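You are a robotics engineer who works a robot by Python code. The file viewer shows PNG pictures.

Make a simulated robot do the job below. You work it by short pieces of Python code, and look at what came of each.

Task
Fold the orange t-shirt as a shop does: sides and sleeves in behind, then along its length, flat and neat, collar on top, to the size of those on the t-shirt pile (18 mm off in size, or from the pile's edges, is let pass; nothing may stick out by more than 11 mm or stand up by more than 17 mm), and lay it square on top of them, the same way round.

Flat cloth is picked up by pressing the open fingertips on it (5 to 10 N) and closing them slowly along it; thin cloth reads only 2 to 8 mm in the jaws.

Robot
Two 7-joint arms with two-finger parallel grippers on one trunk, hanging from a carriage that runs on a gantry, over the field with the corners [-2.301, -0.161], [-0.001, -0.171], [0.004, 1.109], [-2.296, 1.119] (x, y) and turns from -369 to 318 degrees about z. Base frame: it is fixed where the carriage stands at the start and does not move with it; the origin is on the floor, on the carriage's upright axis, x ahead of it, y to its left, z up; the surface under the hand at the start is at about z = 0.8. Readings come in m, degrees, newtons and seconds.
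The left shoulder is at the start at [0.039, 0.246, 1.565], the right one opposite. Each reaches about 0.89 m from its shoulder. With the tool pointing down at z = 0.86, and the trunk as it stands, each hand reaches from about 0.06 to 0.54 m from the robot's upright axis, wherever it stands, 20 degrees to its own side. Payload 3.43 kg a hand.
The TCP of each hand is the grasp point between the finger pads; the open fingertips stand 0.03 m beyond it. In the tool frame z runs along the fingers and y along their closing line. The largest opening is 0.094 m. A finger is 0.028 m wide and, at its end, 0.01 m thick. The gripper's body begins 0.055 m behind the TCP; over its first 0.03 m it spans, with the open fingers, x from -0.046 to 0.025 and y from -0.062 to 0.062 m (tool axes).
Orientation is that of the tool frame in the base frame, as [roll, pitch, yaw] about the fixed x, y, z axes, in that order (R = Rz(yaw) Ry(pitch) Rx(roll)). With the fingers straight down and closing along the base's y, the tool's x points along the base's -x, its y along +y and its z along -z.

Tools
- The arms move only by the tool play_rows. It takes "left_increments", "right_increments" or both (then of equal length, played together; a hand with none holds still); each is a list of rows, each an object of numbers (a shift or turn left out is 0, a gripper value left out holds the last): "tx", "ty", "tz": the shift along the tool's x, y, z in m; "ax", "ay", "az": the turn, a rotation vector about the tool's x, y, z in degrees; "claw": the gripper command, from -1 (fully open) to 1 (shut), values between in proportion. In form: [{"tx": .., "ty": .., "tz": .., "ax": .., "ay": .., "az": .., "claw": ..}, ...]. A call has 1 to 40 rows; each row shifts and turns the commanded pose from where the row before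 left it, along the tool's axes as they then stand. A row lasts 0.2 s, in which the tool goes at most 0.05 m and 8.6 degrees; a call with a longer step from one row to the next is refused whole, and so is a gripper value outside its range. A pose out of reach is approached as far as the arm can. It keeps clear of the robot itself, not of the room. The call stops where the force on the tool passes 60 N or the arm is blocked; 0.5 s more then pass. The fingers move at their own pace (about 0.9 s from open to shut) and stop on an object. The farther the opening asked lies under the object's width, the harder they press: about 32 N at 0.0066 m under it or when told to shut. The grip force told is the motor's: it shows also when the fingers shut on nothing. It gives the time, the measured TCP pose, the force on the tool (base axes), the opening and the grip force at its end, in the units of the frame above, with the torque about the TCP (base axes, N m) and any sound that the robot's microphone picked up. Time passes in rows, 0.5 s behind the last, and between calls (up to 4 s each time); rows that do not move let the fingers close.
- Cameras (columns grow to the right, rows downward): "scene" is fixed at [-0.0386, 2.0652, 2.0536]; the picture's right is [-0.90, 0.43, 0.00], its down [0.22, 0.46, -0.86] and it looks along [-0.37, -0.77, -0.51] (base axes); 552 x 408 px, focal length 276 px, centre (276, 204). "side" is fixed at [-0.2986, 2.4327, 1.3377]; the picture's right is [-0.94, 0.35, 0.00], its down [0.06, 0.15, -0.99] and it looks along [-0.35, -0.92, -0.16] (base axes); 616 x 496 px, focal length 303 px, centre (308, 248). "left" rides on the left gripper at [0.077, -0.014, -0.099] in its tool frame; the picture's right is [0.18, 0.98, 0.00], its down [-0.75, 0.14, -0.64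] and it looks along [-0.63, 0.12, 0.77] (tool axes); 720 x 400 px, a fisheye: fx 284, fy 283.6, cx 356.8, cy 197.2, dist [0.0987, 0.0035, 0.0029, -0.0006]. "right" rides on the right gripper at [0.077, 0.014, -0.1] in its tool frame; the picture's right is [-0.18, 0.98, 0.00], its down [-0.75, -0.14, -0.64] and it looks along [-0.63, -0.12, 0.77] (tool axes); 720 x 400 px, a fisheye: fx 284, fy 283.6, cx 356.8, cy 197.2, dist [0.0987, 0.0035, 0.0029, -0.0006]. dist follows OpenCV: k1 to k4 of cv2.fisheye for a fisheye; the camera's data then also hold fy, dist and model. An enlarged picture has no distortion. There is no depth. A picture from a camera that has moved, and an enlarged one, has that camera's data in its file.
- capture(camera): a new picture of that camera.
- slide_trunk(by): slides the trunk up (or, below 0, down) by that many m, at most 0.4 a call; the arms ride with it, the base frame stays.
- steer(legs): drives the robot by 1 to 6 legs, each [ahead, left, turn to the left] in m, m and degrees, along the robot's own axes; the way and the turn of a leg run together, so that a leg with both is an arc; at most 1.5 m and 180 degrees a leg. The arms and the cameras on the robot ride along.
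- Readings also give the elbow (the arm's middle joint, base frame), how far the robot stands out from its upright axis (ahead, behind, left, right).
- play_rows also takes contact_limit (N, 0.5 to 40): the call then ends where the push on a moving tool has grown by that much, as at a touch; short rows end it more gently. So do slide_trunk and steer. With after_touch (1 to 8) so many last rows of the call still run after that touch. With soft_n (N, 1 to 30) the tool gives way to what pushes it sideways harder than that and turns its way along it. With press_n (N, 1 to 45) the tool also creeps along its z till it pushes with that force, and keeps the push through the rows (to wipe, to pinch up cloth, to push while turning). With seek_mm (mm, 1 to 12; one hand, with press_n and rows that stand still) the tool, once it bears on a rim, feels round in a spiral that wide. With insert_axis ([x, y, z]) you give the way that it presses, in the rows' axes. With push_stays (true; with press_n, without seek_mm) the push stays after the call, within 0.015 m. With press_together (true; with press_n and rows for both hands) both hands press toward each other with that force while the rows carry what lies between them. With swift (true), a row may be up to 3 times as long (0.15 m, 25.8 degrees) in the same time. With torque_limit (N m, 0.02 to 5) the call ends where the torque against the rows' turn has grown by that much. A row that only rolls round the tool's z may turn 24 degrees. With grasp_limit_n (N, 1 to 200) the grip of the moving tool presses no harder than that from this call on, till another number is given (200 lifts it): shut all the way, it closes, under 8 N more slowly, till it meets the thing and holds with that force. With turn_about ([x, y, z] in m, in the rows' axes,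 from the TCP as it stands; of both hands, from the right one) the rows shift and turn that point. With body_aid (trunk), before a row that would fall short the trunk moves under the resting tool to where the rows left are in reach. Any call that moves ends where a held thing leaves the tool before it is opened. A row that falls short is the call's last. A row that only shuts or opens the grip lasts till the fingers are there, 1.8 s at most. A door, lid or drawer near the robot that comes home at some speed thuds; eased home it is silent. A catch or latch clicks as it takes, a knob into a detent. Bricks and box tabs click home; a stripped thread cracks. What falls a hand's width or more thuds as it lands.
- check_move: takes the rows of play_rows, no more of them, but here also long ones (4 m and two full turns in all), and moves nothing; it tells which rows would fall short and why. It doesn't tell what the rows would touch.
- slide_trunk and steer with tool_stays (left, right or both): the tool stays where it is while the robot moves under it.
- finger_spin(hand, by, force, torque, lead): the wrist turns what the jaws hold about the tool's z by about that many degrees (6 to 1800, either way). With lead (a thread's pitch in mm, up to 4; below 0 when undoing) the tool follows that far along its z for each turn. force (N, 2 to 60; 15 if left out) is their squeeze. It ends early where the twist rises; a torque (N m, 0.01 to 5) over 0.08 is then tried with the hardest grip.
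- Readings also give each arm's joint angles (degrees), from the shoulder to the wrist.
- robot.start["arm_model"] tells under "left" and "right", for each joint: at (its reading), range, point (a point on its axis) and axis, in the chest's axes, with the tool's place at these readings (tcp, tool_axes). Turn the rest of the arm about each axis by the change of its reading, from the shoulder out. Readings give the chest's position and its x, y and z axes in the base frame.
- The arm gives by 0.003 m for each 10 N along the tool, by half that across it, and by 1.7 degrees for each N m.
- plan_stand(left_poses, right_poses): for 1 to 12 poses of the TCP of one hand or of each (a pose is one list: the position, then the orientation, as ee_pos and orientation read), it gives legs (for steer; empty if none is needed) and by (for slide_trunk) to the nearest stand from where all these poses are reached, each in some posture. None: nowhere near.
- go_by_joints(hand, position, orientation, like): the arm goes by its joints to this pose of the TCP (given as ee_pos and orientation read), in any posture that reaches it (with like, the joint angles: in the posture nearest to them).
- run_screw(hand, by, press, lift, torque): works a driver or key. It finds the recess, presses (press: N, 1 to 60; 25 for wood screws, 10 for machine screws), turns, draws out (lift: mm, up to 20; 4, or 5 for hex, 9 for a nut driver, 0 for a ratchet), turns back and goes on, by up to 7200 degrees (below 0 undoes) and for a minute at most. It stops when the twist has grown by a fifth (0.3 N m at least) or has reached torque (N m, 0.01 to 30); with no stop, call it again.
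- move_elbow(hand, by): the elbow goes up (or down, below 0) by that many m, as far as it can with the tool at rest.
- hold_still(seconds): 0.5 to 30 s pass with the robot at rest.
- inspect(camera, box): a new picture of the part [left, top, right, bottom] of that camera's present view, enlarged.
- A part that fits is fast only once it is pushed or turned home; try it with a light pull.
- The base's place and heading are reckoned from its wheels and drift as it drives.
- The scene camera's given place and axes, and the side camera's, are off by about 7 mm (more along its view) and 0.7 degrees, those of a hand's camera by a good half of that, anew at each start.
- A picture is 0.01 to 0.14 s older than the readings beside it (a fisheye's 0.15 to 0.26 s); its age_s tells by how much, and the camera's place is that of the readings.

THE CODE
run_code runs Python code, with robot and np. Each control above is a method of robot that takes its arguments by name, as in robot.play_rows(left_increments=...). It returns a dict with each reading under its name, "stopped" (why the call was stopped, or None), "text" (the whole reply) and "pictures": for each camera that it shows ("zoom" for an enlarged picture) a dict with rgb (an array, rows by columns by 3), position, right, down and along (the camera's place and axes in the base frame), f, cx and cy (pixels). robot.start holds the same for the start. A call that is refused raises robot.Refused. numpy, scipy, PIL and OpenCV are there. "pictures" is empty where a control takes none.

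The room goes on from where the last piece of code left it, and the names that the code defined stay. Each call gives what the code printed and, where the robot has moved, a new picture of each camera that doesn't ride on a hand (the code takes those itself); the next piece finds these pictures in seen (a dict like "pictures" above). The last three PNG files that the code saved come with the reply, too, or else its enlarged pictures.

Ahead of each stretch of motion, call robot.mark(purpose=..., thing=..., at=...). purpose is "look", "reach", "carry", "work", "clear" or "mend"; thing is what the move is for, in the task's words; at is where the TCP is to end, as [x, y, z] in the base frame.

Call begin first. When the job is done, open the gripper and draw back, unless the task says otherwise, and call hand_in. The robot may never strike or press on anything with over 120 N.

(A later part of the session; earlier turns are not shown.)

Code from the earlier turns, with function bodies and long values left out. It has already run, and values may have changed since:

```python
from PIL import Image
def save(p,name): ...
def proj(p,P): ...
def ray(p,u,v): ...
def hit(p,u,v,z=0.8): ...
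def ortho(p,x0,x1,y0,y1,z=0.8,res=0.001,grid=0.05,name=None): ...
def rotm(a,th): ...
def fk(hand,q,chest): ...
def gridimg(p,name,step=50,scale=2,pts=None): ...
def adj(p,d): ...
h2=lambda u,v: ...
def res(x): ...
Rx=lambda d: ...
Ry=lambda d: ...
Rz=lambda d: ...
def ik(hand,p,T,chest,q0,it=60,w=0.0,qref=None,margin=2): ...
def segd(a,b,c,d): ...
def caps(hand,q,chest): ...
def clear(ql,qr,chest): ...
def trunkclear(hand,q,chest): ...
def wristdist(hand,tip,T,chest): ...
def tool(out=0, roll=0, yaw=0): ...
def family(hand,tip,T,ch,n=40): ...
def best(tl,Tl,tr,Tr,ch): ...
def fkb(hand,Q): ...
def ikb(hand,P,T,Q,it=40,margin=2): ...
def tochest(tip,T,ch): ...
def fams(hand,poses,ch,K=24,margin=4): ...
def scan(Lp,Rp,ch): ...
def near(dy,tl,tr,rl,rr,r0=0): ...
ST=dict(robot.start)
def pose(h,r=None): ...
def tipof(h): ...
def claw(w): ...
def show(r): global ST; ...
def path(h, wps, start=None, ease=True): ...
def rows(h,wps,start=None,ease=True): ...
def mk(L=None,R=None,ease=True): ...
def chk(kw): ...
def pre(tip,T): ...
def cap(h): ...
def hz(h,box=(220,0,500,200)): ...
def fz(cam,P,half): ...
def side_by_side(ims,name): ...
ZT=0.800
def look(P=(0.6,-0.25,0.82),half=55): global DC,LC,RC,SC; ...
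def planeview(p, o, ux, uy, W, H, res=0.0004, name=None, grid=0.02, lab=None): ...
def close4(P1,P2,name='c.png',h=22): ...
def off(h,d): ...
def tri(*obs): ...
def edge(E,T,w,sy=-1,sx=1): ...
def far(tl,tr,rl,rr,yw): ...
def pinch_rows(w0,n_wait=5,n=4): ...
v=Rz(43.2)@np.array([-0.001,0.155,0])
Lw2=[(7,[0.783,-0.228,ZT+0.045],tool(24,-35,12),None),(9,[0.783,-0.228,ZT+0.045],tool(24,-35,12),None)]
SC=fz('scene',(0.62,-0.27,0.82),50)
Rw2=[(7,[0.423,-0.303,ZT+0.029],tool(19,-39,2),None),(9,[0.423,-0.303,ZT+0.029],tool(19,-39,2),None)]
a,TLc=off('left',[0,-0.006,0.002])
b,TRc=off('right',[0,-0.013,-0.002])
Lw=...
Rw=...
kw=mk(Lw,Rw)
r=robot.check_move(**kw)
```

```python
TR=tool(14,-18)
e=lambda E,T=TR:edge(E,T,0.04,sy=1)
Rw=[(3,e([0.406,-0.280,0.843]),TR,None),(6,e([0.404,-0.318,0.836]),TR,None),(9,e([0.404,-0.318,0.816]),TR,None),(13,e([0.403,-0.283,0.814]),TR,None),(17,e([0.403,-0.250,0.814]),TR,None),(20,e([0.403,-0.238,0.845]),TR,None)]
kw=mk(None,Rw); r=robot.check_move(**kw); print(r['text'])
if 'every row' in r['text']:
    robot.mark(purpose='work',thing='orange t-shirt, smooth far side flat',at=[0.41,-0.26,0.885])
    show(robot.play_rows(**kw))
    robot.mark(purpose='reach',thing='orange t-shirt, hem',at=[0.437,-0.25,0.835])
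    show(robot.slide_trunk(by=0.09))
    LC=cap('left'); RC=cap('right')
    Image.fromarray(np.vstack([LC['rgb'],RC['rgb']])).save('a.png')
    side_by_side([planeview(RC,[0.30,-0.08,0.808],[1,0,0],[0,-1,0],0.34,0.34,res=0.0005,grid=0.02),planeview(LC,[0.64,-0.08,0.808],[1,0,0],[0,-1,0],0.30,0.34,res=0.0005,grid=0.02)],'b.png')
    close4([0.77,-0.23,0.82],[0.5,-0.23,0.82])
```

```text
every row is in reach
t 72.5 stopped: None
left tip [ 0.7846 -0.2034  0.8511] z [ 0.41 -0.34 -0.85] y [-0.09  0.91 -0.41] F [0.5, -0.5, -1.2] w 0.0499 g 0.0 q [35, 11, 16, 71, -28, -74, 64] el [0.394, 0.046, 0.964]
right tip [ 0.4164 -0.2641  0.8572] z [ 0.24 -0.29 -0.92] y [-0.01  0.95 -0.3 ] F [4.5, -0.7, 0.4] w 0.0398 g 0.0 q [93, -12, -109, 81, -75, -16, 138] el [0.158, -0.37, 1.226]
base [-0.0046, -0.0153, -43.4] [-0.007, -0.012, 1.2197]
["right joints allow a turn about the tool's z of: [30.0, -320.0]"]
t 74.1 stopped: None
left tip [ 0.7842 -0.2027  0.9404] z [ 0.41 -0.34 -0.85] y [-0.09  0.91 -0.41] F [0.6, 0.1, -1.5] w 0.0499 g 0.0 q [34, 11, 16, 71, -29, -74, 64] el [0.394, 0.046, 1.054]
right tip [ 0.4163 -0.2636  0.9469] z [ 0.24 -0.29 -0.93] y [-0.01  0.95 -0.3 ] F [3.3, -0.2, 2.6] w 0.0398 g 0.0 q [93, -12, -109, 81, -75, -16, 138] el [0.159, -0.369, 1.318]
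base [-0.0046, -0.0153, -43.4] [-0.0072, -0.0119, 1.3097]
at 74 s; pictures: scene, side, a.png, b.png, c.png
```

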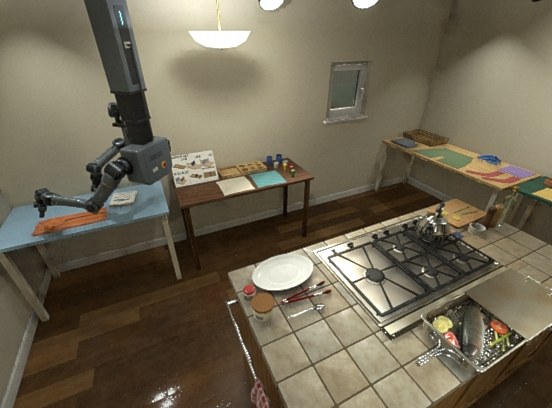

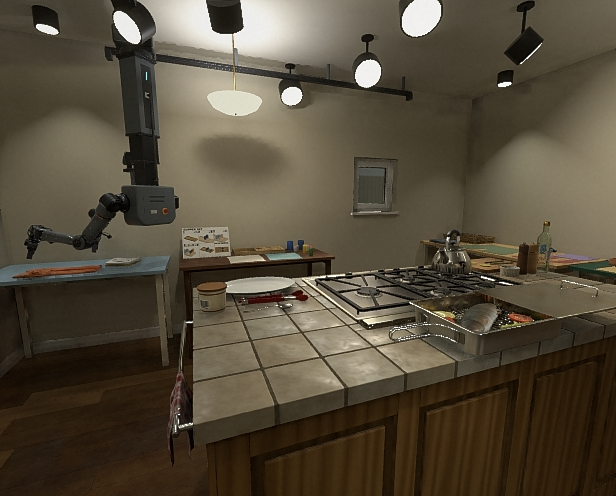

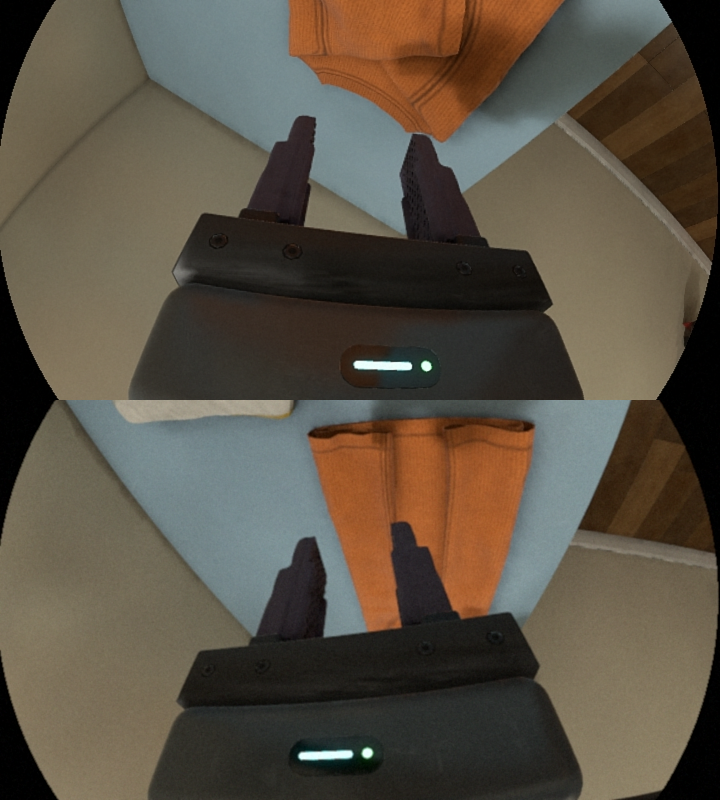

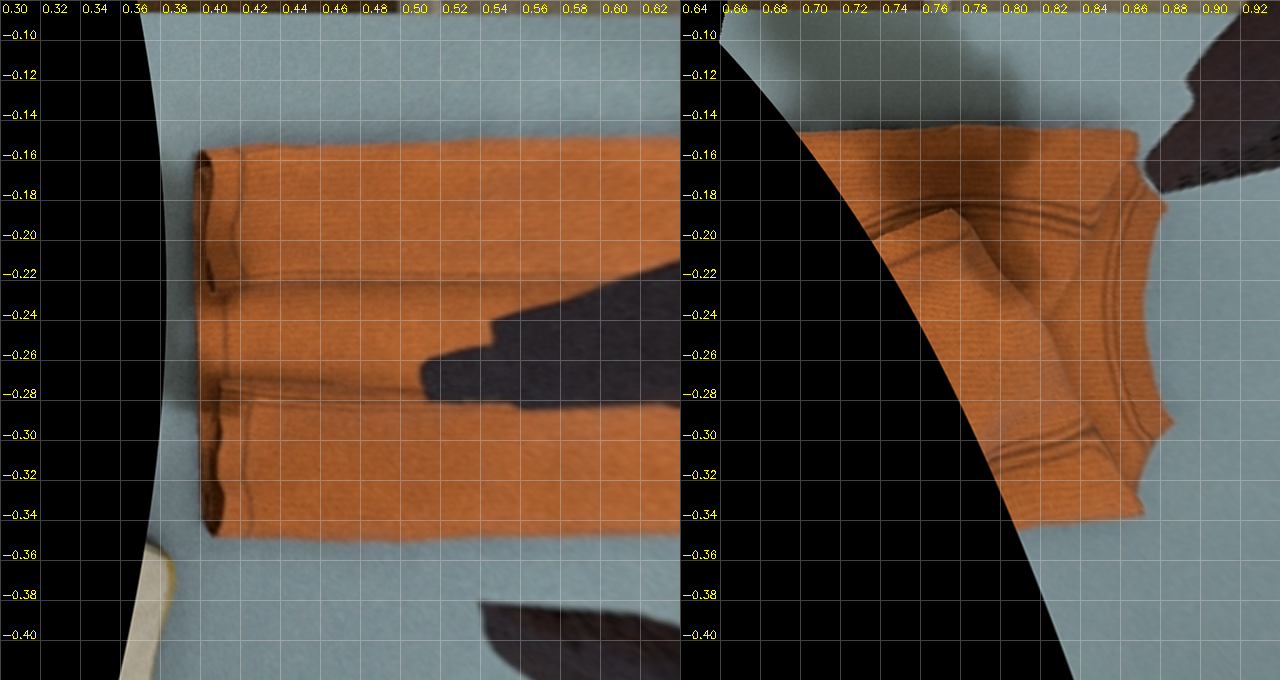

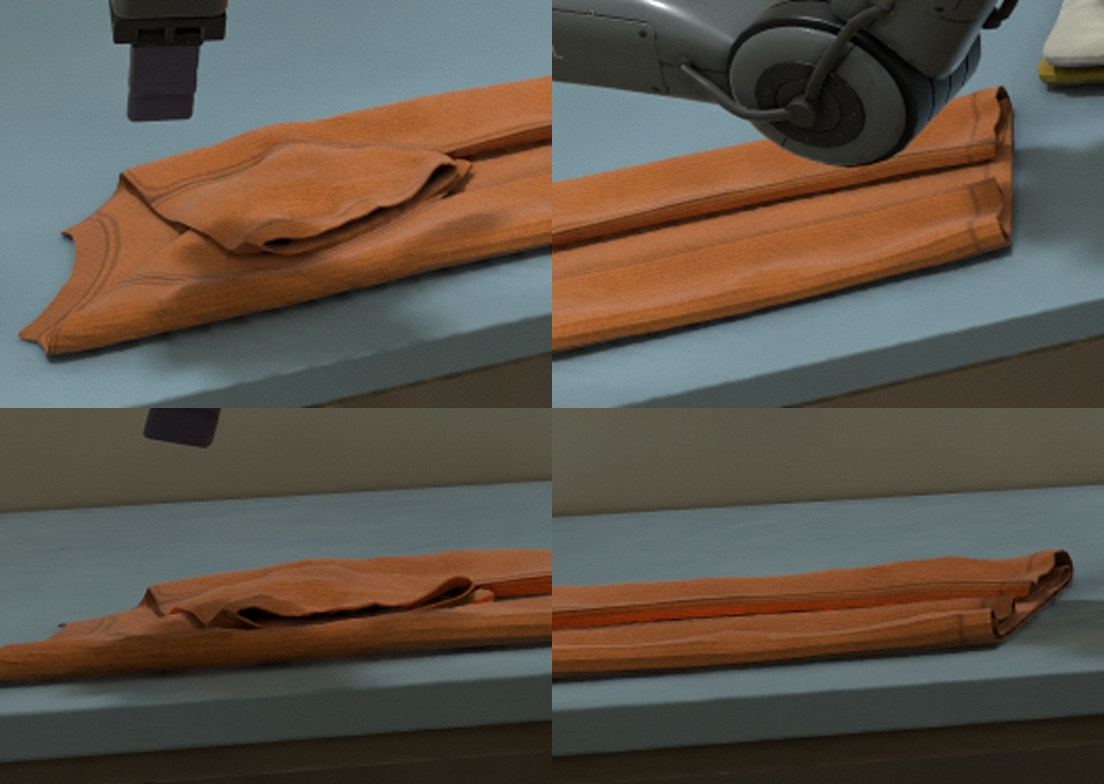

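```python
def chest():
    c=ST['chest position']; return [c[0],c[1],c[2],ST['robot x, y, heading'][2]]
def carryframe(tip,T,chto):
    c=chest(); R=Rz(c[3]-chto[3]); return R@(np.array(tip)-[chto[0],chto[1],0])+[c[0],c[1],0], R@T
chC=[-0.004,-0.08,1.31,-6]
HL=lambda roll=0,tilt=12,yaw=0: Rz(yaw)@Ry(-roll)@Rz(-90)@tool(tilt)   # roll>0: fingers toward +x
HR=lambda roll=0,tilt=12,yaw=0: Rz(yaw)@Ry(-roll)@Rz(90)@tool(tilt)
print(HL(20).round(2),HR(20).round(2))
tl,Tl=carryframe([0.44,-0.175,0.92],HL(),chC); tr,Tr=carryframe([0.44,-0.32,0.92],HR(),chC)
print(tl,tr)
Lw=[(4,tipof('left')+[-0.01,0,0],pose('left')[1],0.05),(28,tl,Tl,0.05)]
Lw=[(26,tl,Tl,None)]; Rw=[(16,tr,Tr,None),(26,tr,Tr,None)]
kw=mk(Lw,Rw); kw['right_increments'][2]['claw']=claw(0.05); chk(kw)
# model check of the coming fold
def show_fam(hand,poses,ch):
    F=fams(hand,poses,ch,K=40)
    for (p,T),f in zip(poses,F):
        if len(f):
            el=np.array([fk(hand,q,ch)[2][3] for q in f]); k=np.argsort(el[:,2])
            print(hand,np.round(p,2),len(f),'elbow z',el[k[[0,-1]],2].round(2),'y',el[:,1].min().round(2),el[:,1].max().round(2),f[k[len(k)//2]].round())
        else: print(hand,np.round(p,2),'none')
for hand,H,y in (('left',HL,-0.135),('right',HR,-0.26)):
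    show_fam(hand,[([0.437,y-0.052,0.805],H()),([0.40,y,0.87],H(10))],chC)
    show_fam(hand,[([0.16,y,0.87],H(15)),([0.26,y,0.99],H(25))],[-0.21,-0.08,1.31,-6])
    show_fam(hand,[([0.46,y-0.01,0.99],H(15)),([0.555,y-0.02,0.85],H(-25))],chC)
```

```text
[[ 0.07  0.94  0.33]
 [ 0.98  0.   -0.21]
 [-0.2   0.34 -0.92]] [[ 0.07 -0.94  0.33]
 [-0.98  0.    0.21]
 [-0.2  -0.34 -0.92]]
[ 0.28781939 -0.35704426  0.92      ] [ 0.19974989 -0.47223438  0.92      ]
left_increments 26 max step 0.029 7.87
right_increments 26 max step 0.0289 5.1
every row is in reach
left [ 0.44 -0.19  0.8 ] 23 elbow z [1.   1.23] y 0.03 0.15 [ 54.   7. -76.  72. -73. -31.  58.]
left [ 0.4  -0.14  0.87] 27 elbow z [0.97 1.39] y 0.05 0.21 [ 63.  20. -87. 104. -75. -35.  81.]
left [ 0.16 -0.14  0.87] 23 elbow z [0.97 1.31] y 0.06 0.2 [  -5.  -16.  -15.  111.  -79. -100.    3.]
left [ 0.26 -0.14  0.99] 23 elbow z [0.99 1.37] y 0.04 0.2 [ 88.  19. -97. 112. -74. -31.  93.]
left [ 0.46 -0.15  0.99] 23 elbow z [1.   1.36] y 0.06 0.2 [ 86.  18. -92. 106. -76. -20.  90.]
left [ 0.56 -0.16  0.85] 3 elbow z [1.14 1.15] y 0.03 0.03 [ 55. -18.  13.  21. -18. -96. -52.]
right [ 0.44 -0.31  0.8 ] 19 elbow z [0.98 1.16] y -0.55 -0.25 [ 48.  38. -64.  86. -77. -21.  29.]
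right [ 0.4  -0.26  0.87] 24 elbow z [0.97 1.33] y -0.57 -0.23 [ 50.  44. -68. 112. -76. -29.  47.]
right [ 0.16 -0.26  0.87] 25 elbow z [0.97 1.33] y -0.59 -0.22 [ 38.  47. -59. 121. -76. -39.  46.]
right [ 0.26 -0.26  0.99] 24 elbow z [0.99 1.42] y -0.58 -0.24 [ 71.  48. -77. 120. -71. -27.  55.]
right [ 0.46 -0.27  0.99] 14 elbow z [1.24 1.29] y -0.58 -0.57 [ 76.  46. -80. 114. -76. -15.  56.]
right [ 0.56 -0.28  0.85] 6 elbow z [1.12 1.15] y -0.34 -0.31 [  51.   -8.   13.   31.  -15. -108.  -76.]
at 74 s; pictures: scene, side
```

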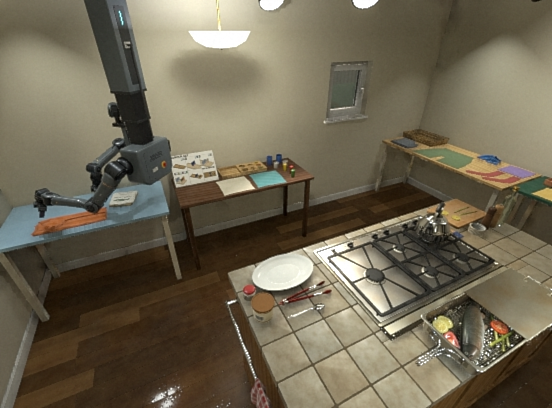

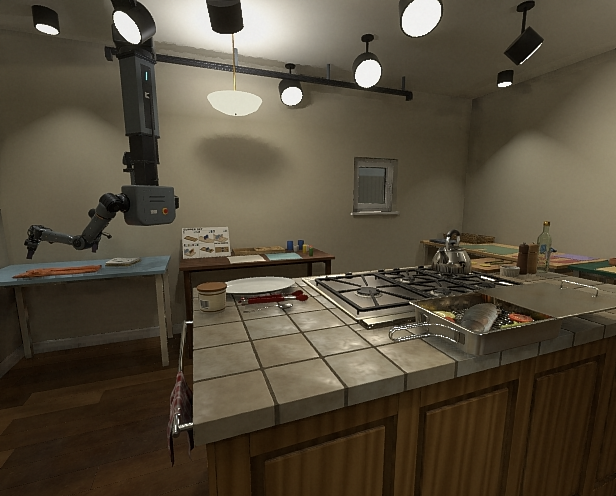

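```python
for k in kw: kw[k]+= [{'tx':0.0},{'tx':0.0}]
show(robot.play_rows(**kw))
LP=cap('left'); RP=cap('right')
Image.fromarray(np.vstack([LP['rgb'],RP['rgb']])).save('a.png')
side_by_side([planeview(LP,[0.12,-0.28,0.828],[1,0,0],[0,-1,0],0.30,0.32,res=0.0005,grid=0.02),planeview(RP,[0.12,-0.28,0.828],[1,0,0],[0,-1,0],0.30,0.32,res=0.0005,grid=0.02)],'b.png')
```

```text
t 81.8 stopped: None
left tip [ 0.2891 -0.3587  0.9212] z [-0.13 -0.17 -0.98] y [ 0.79 -0.61 -0.  ] F [-0.2, 1.0, -1.2] w 0.0499 g 0.1 q [79, 12, -93, 89, -73, -9, 81] el [0.458, -0.059, 1.243]
right tip [ 0.1995 -0.4718  0.9216] z [ 0.13  0.16 -0.98] y [-0.79  0.61 -0.01] F [1.8, 2.3, 0.4] w 0.0497 g 0.1 q [100, 42, -122, 105, -53, 8, 56] el [-0.093, -0.554, 1.341]
base [-0.0046, -0.0153, -43.4] [-0.0069, -0.012, 1.3101]
["left joints allow a turn about the tool's z of: [280.0, -90.0]", "right joints allow a turn about the tool's z of: [120.0, -230.0]"]
at 82 s; pictures: scene, side, a.png, b.png
```

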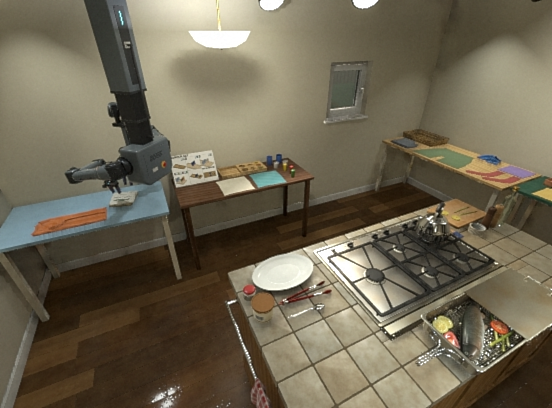

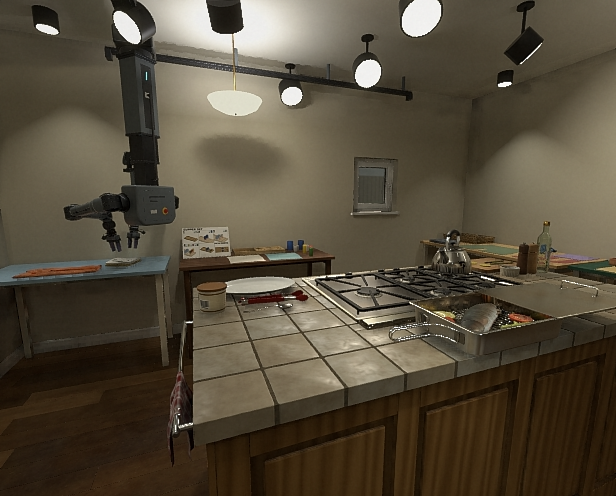

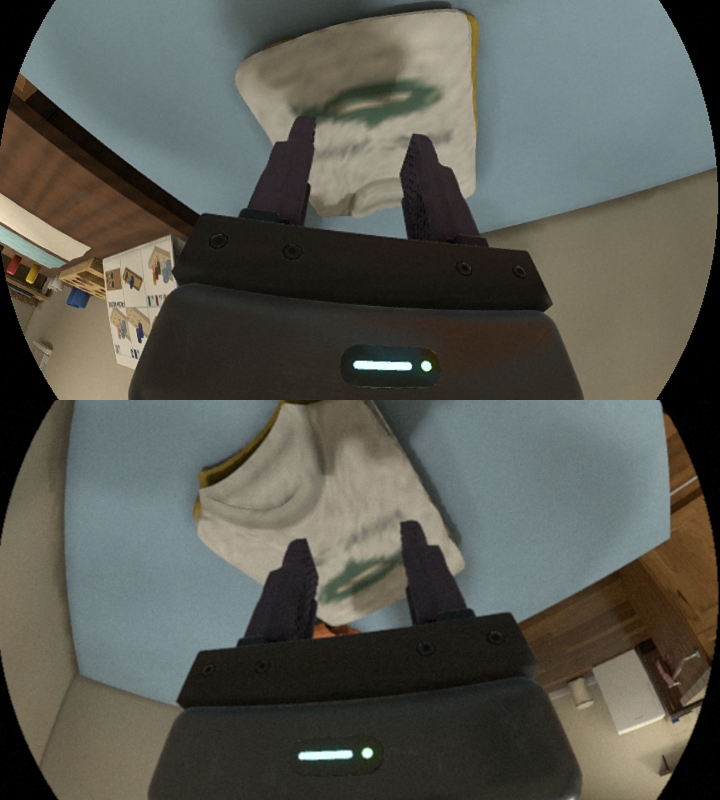

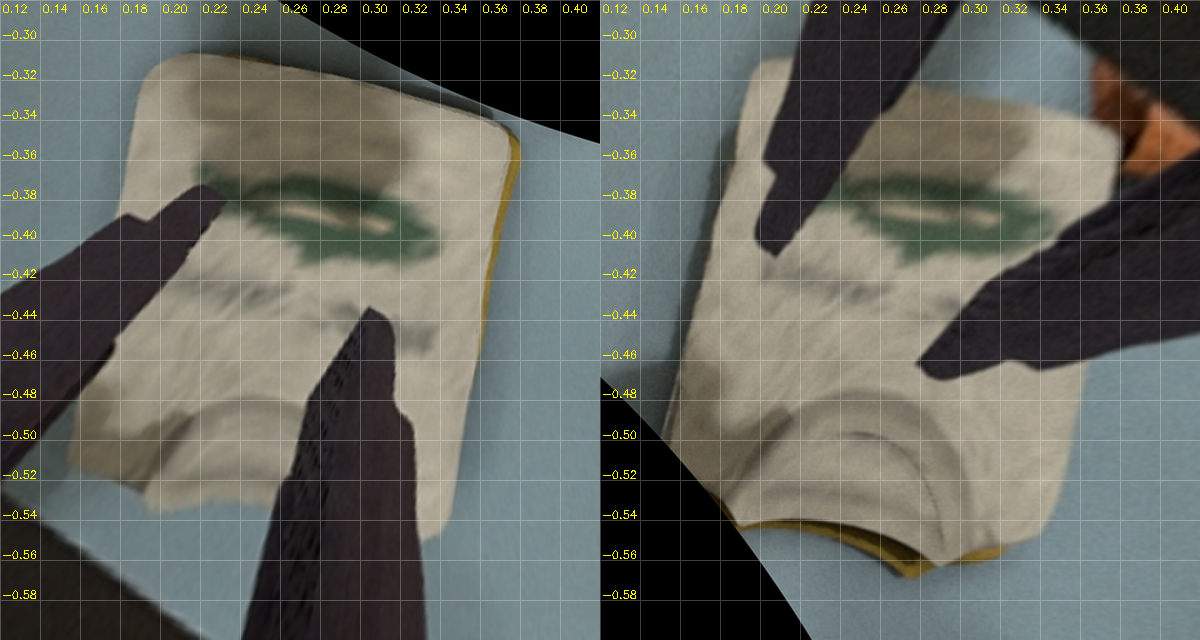

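```python
def leg_to(x,y,hd):
    c=chest(); th=hd-c[3]; d=Rz(-c[3]-th/2)@np.array([x-c[0],y-c[1],0]); k=1 if abs(th)<1e-3 else np.radians(th/2)/np.sin(np.radians(th/2))
    return [float(d[0]*k),float(d[1]*k),float(th)]
lg=leg_to(-0.006,-0.08,-6); print(lg)
show(robot.steer(legs=[lg]))
Lw=[(6,[0.437,-0.188,0.842],HL(),None),(8,[0.437,-0.188,0.842],HL(),None)]
Rw=[(6,[0.439,-0.312,0.842],HR(),None),(8,[0.439,-0.312,0.842],HR(),None)]
Lx=Lw+[(11,[0.437,-0.188,0.808],HL(),None),(18,[0.39,-0.135,0.87],HL(12,yaw=-3),None)]
Rx_=Rw+[(11,[0.439,-0.312,0.808],HR(),None),(18,[0.385,-0.259,0.87],HR(12,yaw=-3),None)]
chk(mk(Lx,Rx_))
LC=cap('left'); RC=cap('right')
Image.fromarray(np.vstack([LC['rgb'],RC['rgb']])).save('a.png')
side_by_side([planeview(LC,[0.32,-0.10,0.808],[1,0,0],[0,-1,0],0.30,0.30,res=0.0005,grid=0.02),planeview(RC,[0.32,-0.10,0.808],[1,0,0],[0,-1,0],0.30,0.30,res=0.0005,grid=0.02)],'b.png')
```

```text
[0.029758125846917578, -0.06250629265263352, 37.4]
t 84.2 stopped: None
left tip [ 0.4401 -0.1718  0.9214] z [-0.   -0.21 -0.98] y [ 1.    0.01 -0.  ] F [-0.5, -0.3, -1.1] w 0.0499 g 0.1 q [79, 12, -93, 89, -73, -9, 81] el [0.391, 0.169, 1.242]
right tip [ 0.4391 -0.3162  0.9217] z [ 0.    0.2  -0.98] y [-1.   -0.   -0.01] F [0.7, 0.4, 0.6] w 0.0497 g 0.0 q [100, 42, -122, 105, -53, 8, 56] el [0.258, -0.56, 1.341]
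base [-0.0042, -0.0797, -5.2] [-0.0057, -0.0789, 1.3101]
left_increments 18 max step 0.0206 2.63
right_increments 18 max step 0.0216 2.63
every row is in reach
at 84 s; pictures: scene, side, a.png, b.png
```

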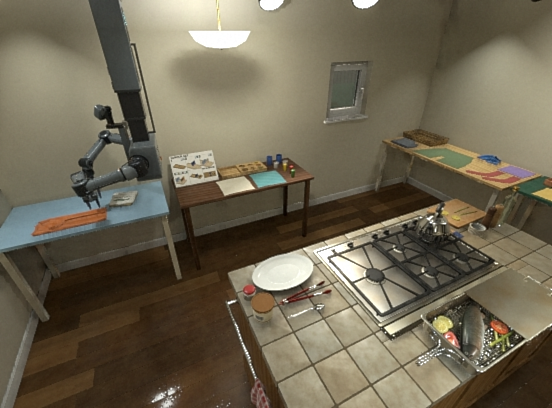

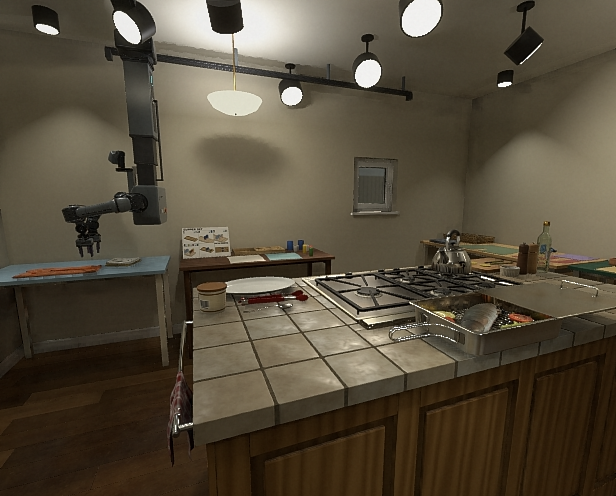

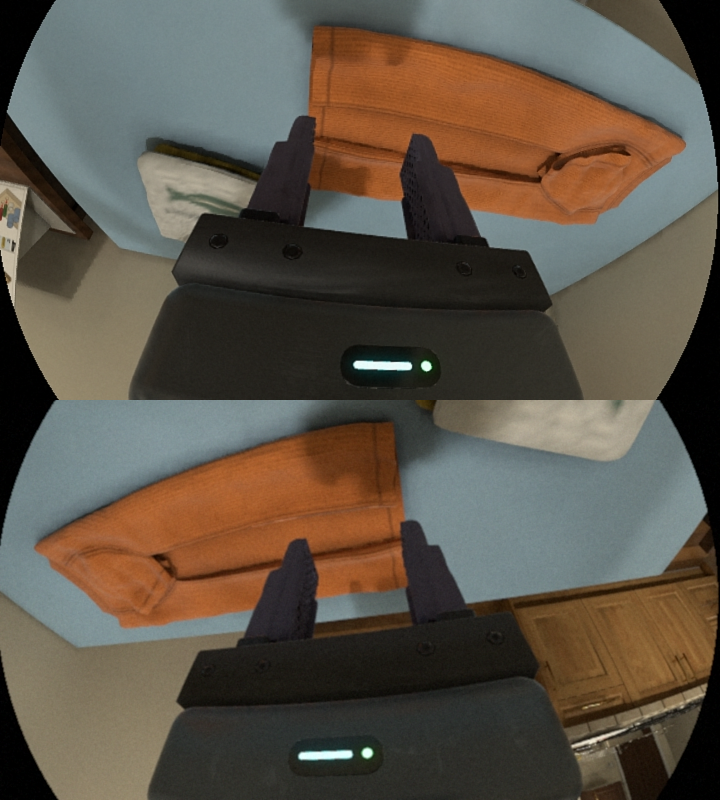

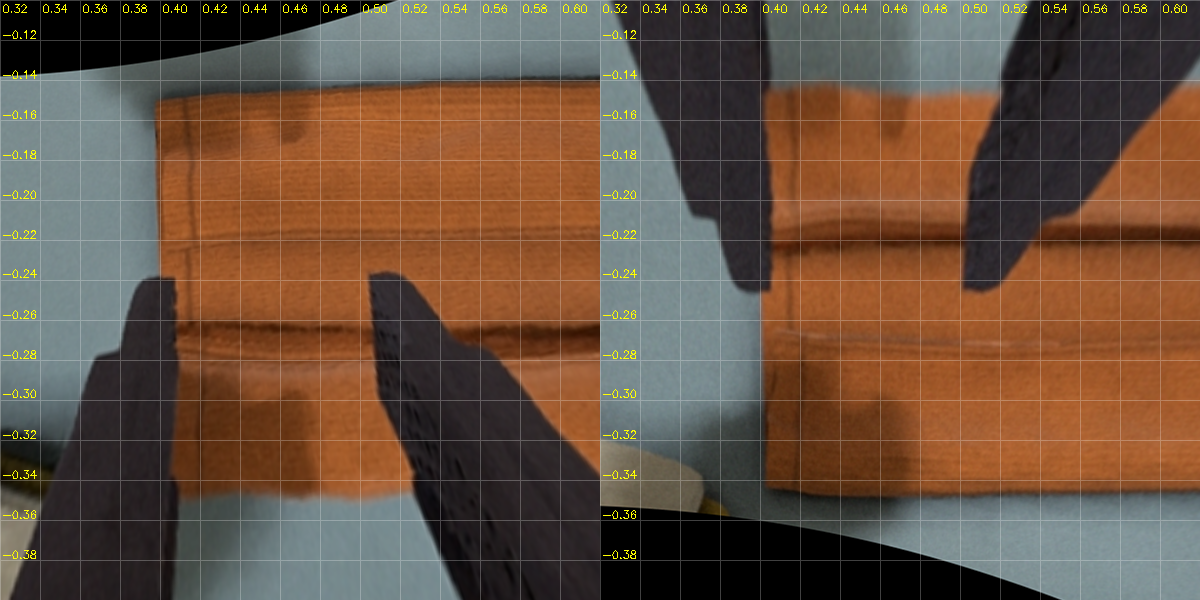

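```python
Lw=[(7,[0.434,-0.183,0.818],HL(yaw=1.5),None)]
Rw=[(7,[0.438,-0.313,0.818],HR(yaw=1.5),None)]
kw=mk(Lw,Rw); r=robot.check_move(**kw); print(r['text'])
if 'every row' in r['text']:
    show(robot.play_rows(**kw))
    side_by_side([hz('left')['rgb'],hz('right')['rgb']],'a.png')
```

```text
every row is in reach
t 86.0 stopped: None
left tip [ 0.4344 -0.1824  0.8181] z [ 0.   -0.21 -0.98] y [ 1.    0.03 -0.  ] F [-1.4, 1.2, -0.4] w 0.0499 g 0.1 q [70, 8, -98, 78, -63, -14, 73] el [0.374, 0.147, 1.187]
right tip [ 0.4384 -0.3129  0.8177] z [-0.    0.2  -0.98] y [-1.   -0.02 -0.  ] F [1.8, 2.5, -1.1] w 0.0497 g 0.0 q [88, 37, -126, 94, -44, 3, 50] el [0.279, -0.536, 1.281]
base [-0.0041, -0.0798, -5.2] [-0.0056, -0.0789, 1.3097]
["left joints allow a turn about the tool's z of: [280.0, -120.0]", "right joints allow a turn about the tool's z of: [130.0, -230.0]"]
at 86 s; pictures: scene, side, a.png
```

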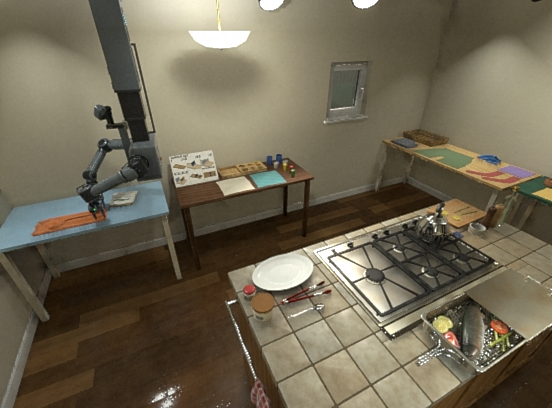

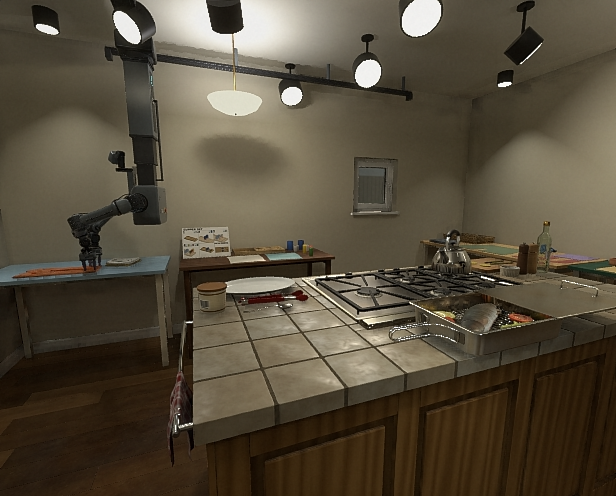

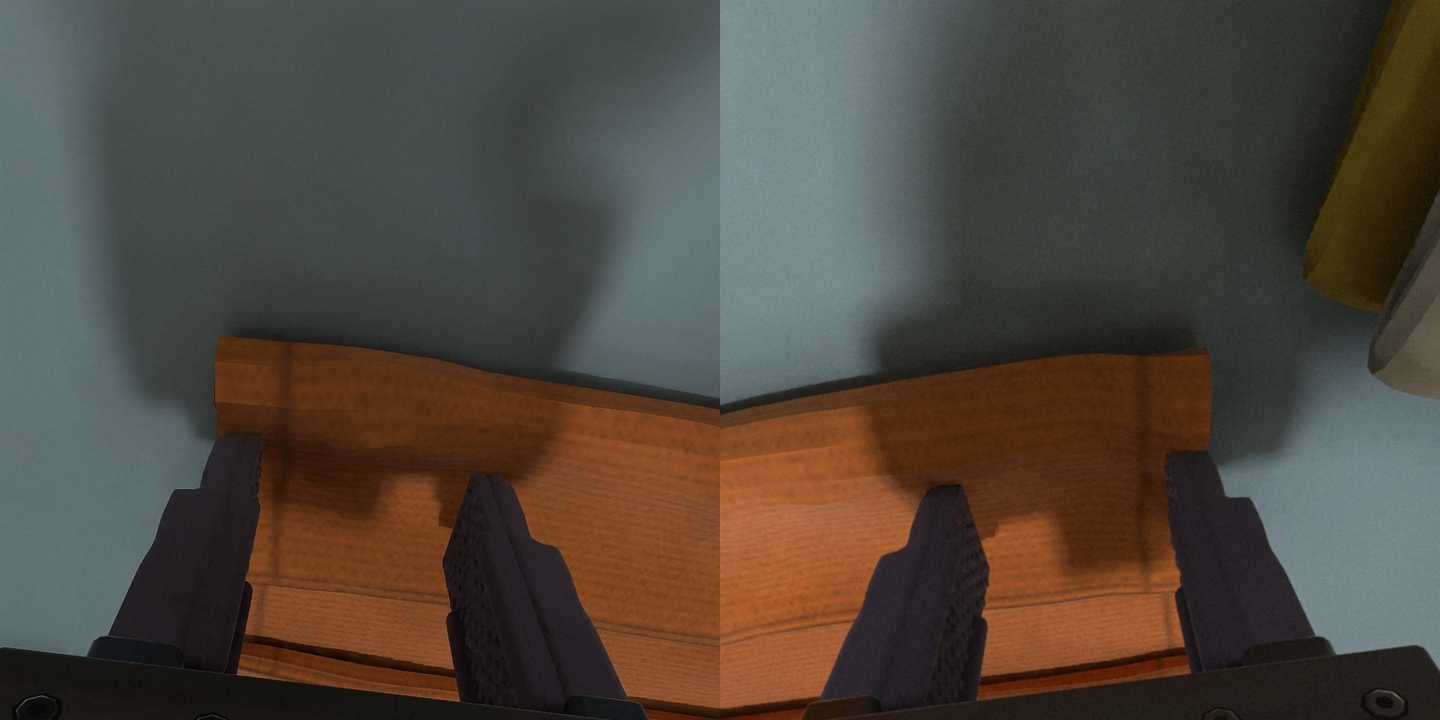

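```python
robot.mark(purpose='work',thing='orange t-shirt, pinch hem',at=[0.436,-0.25,0.836])
show(robot.play_rows(left_increments=pinch_rows(0.05,n_wait=6),right_increments=pinch_rows(0.05,n_wait=6),press_n=8))
side_by_side([hz('left')['rgb'],hz('right')['rgb']],'a.png')
close4([0.77,-0.23,0.82],[0.47,-0.23,0.82])
```

```text
t 94.6 stopped: None
left tip [ 0.4352 -0.1873  0.807 ] z [ 0.01 -0.21 -0.98] y [ 1.    0.03 -0.  ] F [-1.3, 0.8, 7.7] w 0.0069 g 14.0 q [68, 7, -99, 76, -62, -15, 72] el [0.371, 0.141, 1.18]
right tip [ 0.44   -0.3095  0.8069] z [-0.    0.21 -0.98] y [-1.   -0.02 -0.  ] F [0.1, 3.7, 8.6] w 0.0076 g 14.1 q [86, 36, -125, 93, -43, 3, 49] el [0.281, -0.531, 1.273]
base [-0.0041, -0.0798, -5.2] [-0.0049, -0.0791, 1.3097]
["left joints allow a turn about the tool's z of: [270.0, -130.0]", "right joints allow a turn about the tool's z of: [140.0, -230.0]"]
at 95 s; pictures: scene, side, a.png, c.png
```

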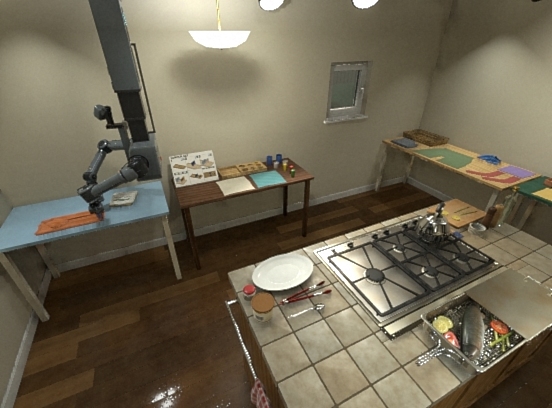

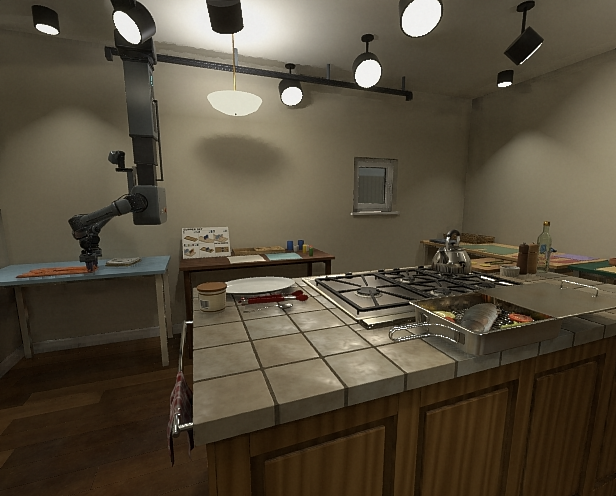

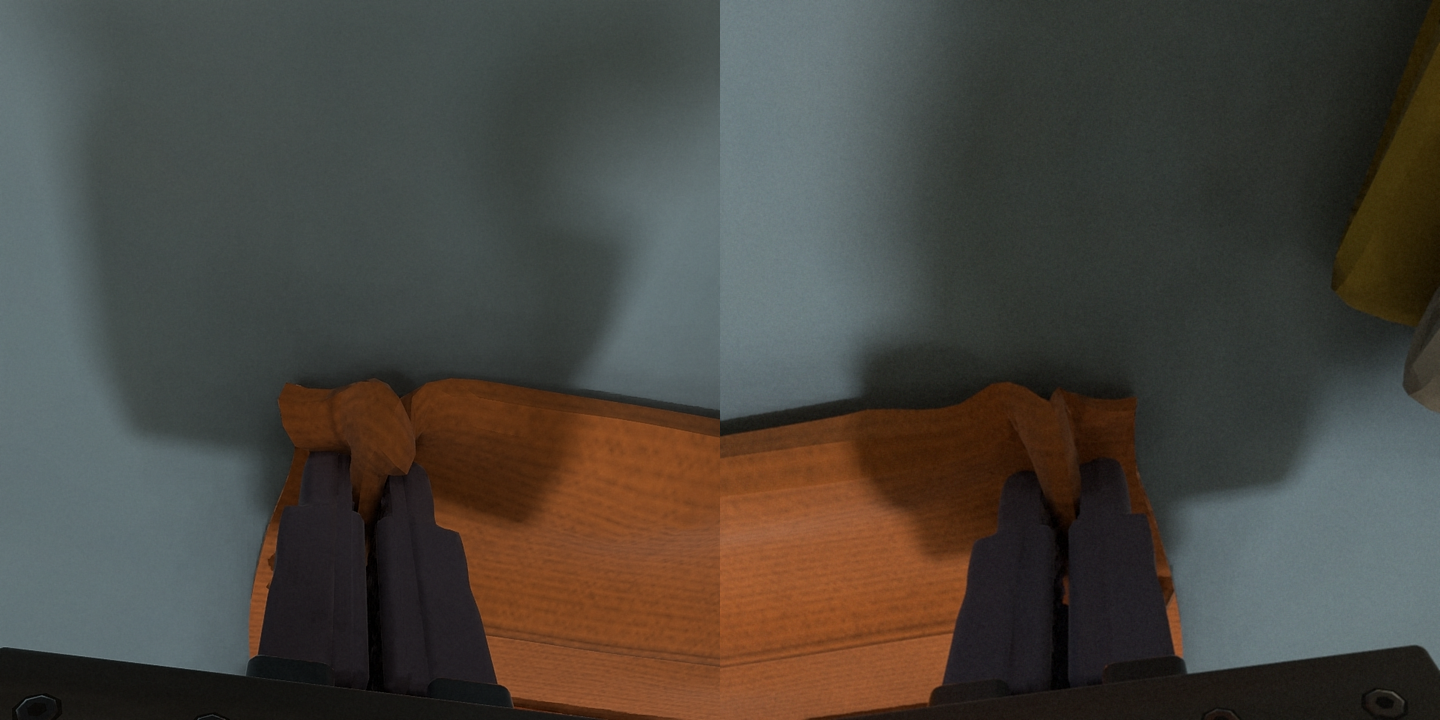

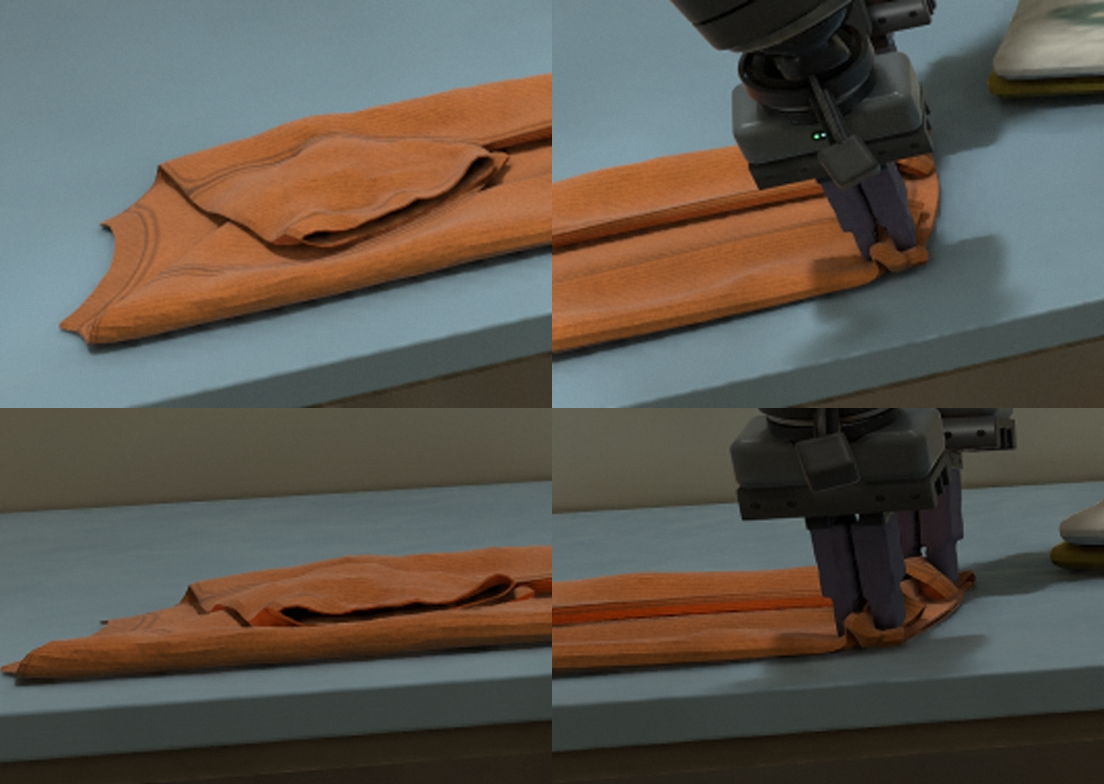

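```python
Lw=[(4,[0.424,-0.176,0.832],HL(5,yaw=1),None),(12,[0.378,-0.137,0.868],HL(18,yaw=-2.5),None),(14,[0.378,-0.137,0.868],HL(18,yaw=-2.5),None)]
Rw=[(4,[0.427,-0.2985,0.832],HR(5,yaw=1),None),(12,[0.374,-0.259,0.868],HR(18,yaw=-2.5),None),(14,[0.374,-0.259,0.868],HR(18,yaw=-2.5),None)]
kw=mk(Lw,Rw); r=robot.check_move(**kw); print(r['text'])
if 'every row' in r['text']:
    robot.mark(purpose='work',thing='orange t-shirt, draw strip within reach for the length fold',at=[0.16,-0.198,0.896])
    show(robot.play_rows(**kw))
    LC=cap('left'); RC=cap('right')
    Image.fromarray(np.vstack([LC['rgb'],RC['rgb']])).save('a.png')
    close4([0.72,-0.23,0.82],[0.42,-0.2,0.84])
    SC=fz('scene',(0.55,-0.27,0.82),55); ortho(SC,0.15,0.95,-0.55,0.0,z=0.803,name='b.png');
```

```text
every row is in reach
t 97.6 stopped: None
left tip [ 0.3768 -0.1361  0.8632] z [ 0.29 -0.22 -0.93] y [ 0.95 -0.04  0.31] F [-0.1, 0.2, -1.8] w 0.0067 g 13.3 q [72, 17, -102, 110, -66, -41, 87] el [0.3759, 0.202, 1.198]
right tip [ 0.372  -0.2594  0.8644] z [ 0.31  0.19 -0.93] y [-0.95  0.04 -0.3 ] F [2.7, 4.1, -0.1] w 0.0071 g 11.9 q [88, 44, -125, 124, -39, -31, 60] el [0.248, -0.57, 1.285]
base [-0.0041, -0.0798, -5.2] [-0.0056, -0.0788, 1.3099]
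["left joints allow a turn about the tool's z of: [290.0, -90.0]", "right joints allow a turn about the tool's z of: [120.0, -240.0]"]
at 98 s; pictures: scene, side, a.png, c.png, b.png
```

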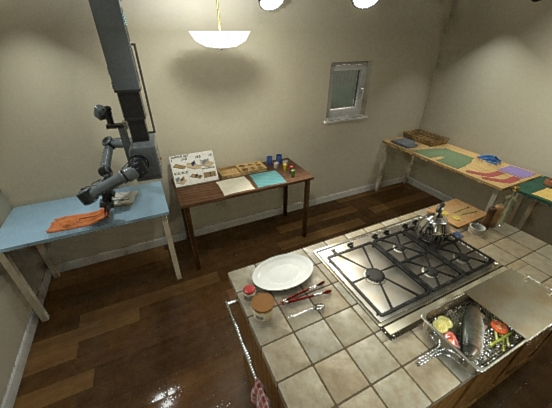

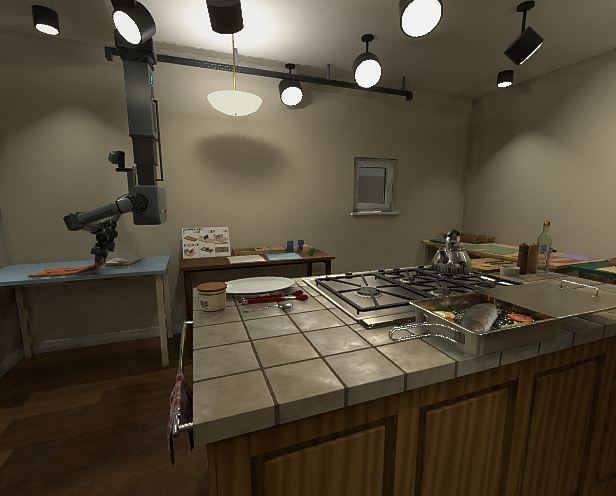

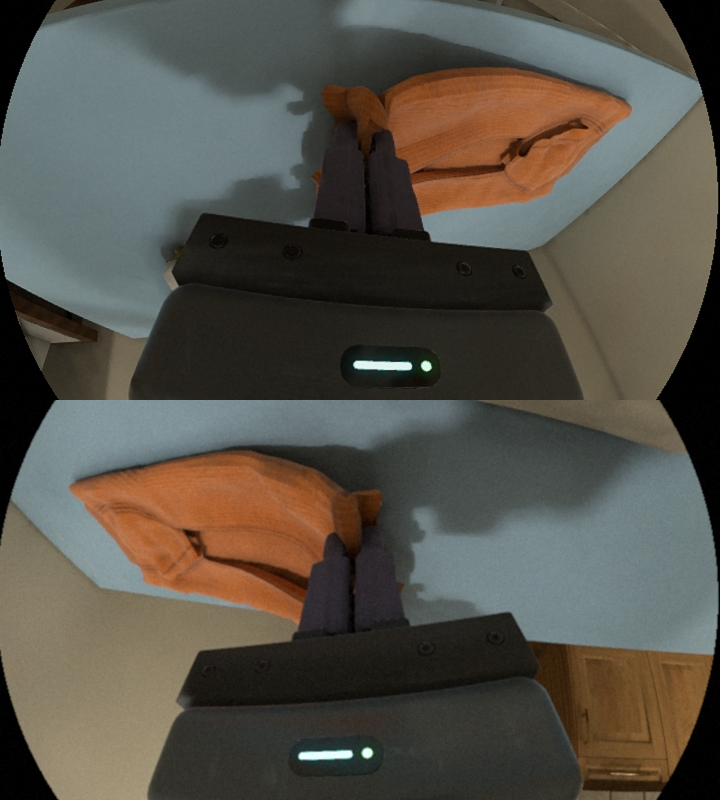

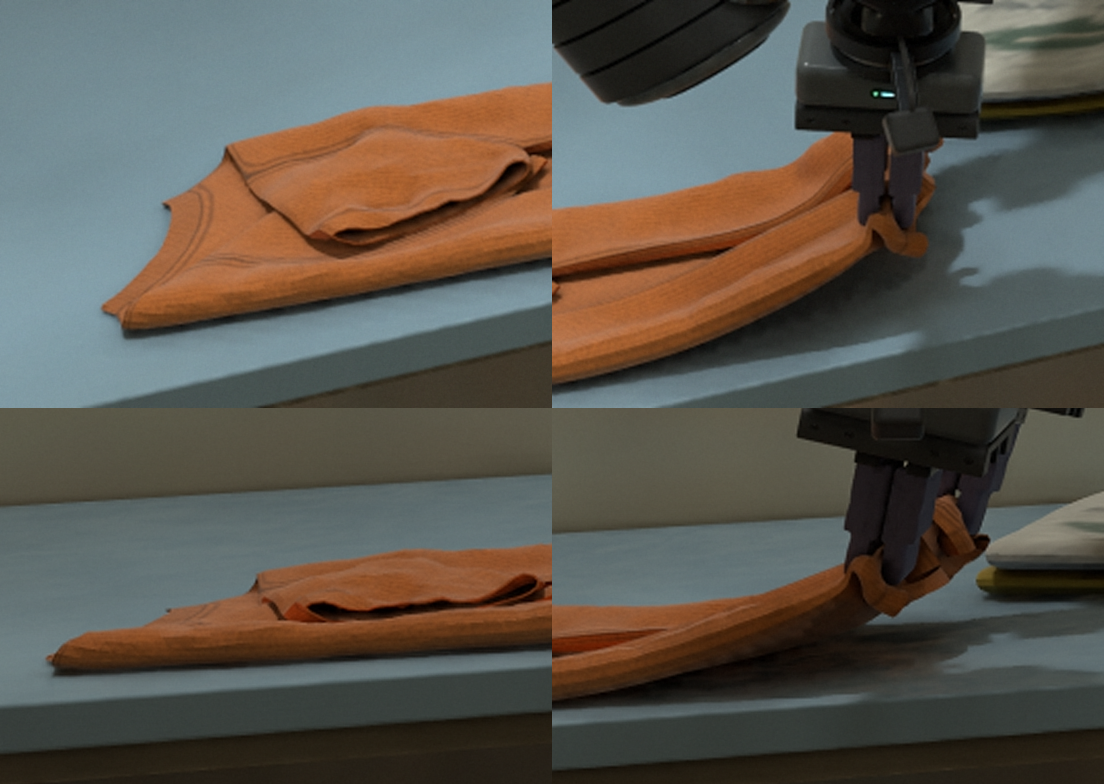

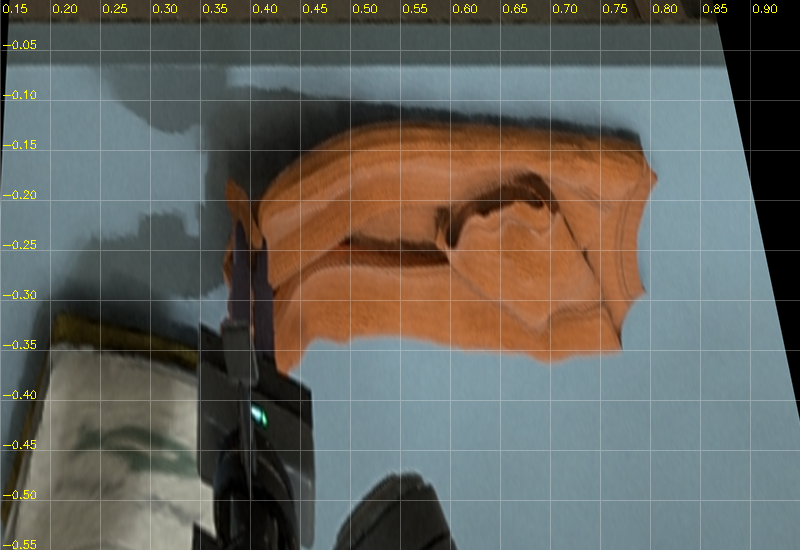

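```python
c=chest()
show(robot.steer(legs=[leg_to(c[0]-0.205,c[1],c[3])]))
show(robot.hold_still(seconds=0.5))
LC=cap('left'); RC=cap('right')
Image.fromarray(np.vstack([LC['rgb'],RC['rgb']])).save('a.png')
Image.fromarray(np.vstack([planeview(LC,[0.12,-0.06,0.806],[1,0,0],[0,-1,0],0.54,0.32,res=0.0006,grid=0.02),planeview(RC,[0.12,-0.06,0.806],[1,0,0],[0,-1,0],0.54,0.32,res=0.0006,grid=0.02)])).save('b.png')
SC=fz('scene',(0.42,-0.27,0.82),50); ortho(SC,0.1,0.7,-0.55,0.0,z=0.803,res=0.0007,name='c.png');
```

```text
t 99.6 stopped: None
left tip [ 0.1733 -0.1334  0.8629] z [ 0.29 -0.22 -0.93] y [ 0.95 -0.04  0.31] F [0.4, 1.1, -1.6] w 0.0067 g 13.9 q [72, 17, -102, 110, -66, -41, 87] el [0.172, 0.204, 1.198]
right tip [ 0.1692 -0.2569  0.8641] z [ 0.3   0.2  -0.93] y [-0.95  0.03 -0.3 ] F [3.2, 1.1, -1.3] w 0.0071 g 12.2 q [88, 44, -125, 124, -39, -31, 60] el [0.048, -0.568, 1.285]
base [-0.2064, -0.075, -5.1] [-0.2091, -0.078, 1.3098]
t 100.1 stopped: None
left tip [ 0.1734 -0.1333  0.8631] z [ 0.29 -0.22 -0.93] y [ 0.95 -0.04  0.31] F [0.1, 0.3, -0.5] w 0.0067 g 13.6 q [72, 17, -102, 110, -66, -41, 87] el [0.171, 0.204, 1.198]
right tip [ 0.1693 -0.2568  0.8643] z [ 0.31  0.2  -0.93] y [-0.95  0.03 -0.3 ] F [2.4, 1.3, -2.5] w 0.0071 g 12.4 q [88, 44, -125, 124, -39, -31, 60] el [0.047, -0.568, 1.285]
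base [-0.2099, -0.079, -4.8] [-0.2092, -0.078, 1.3099]
at 100 s; pictures: scene, side, a.png, b.png, c.png
```

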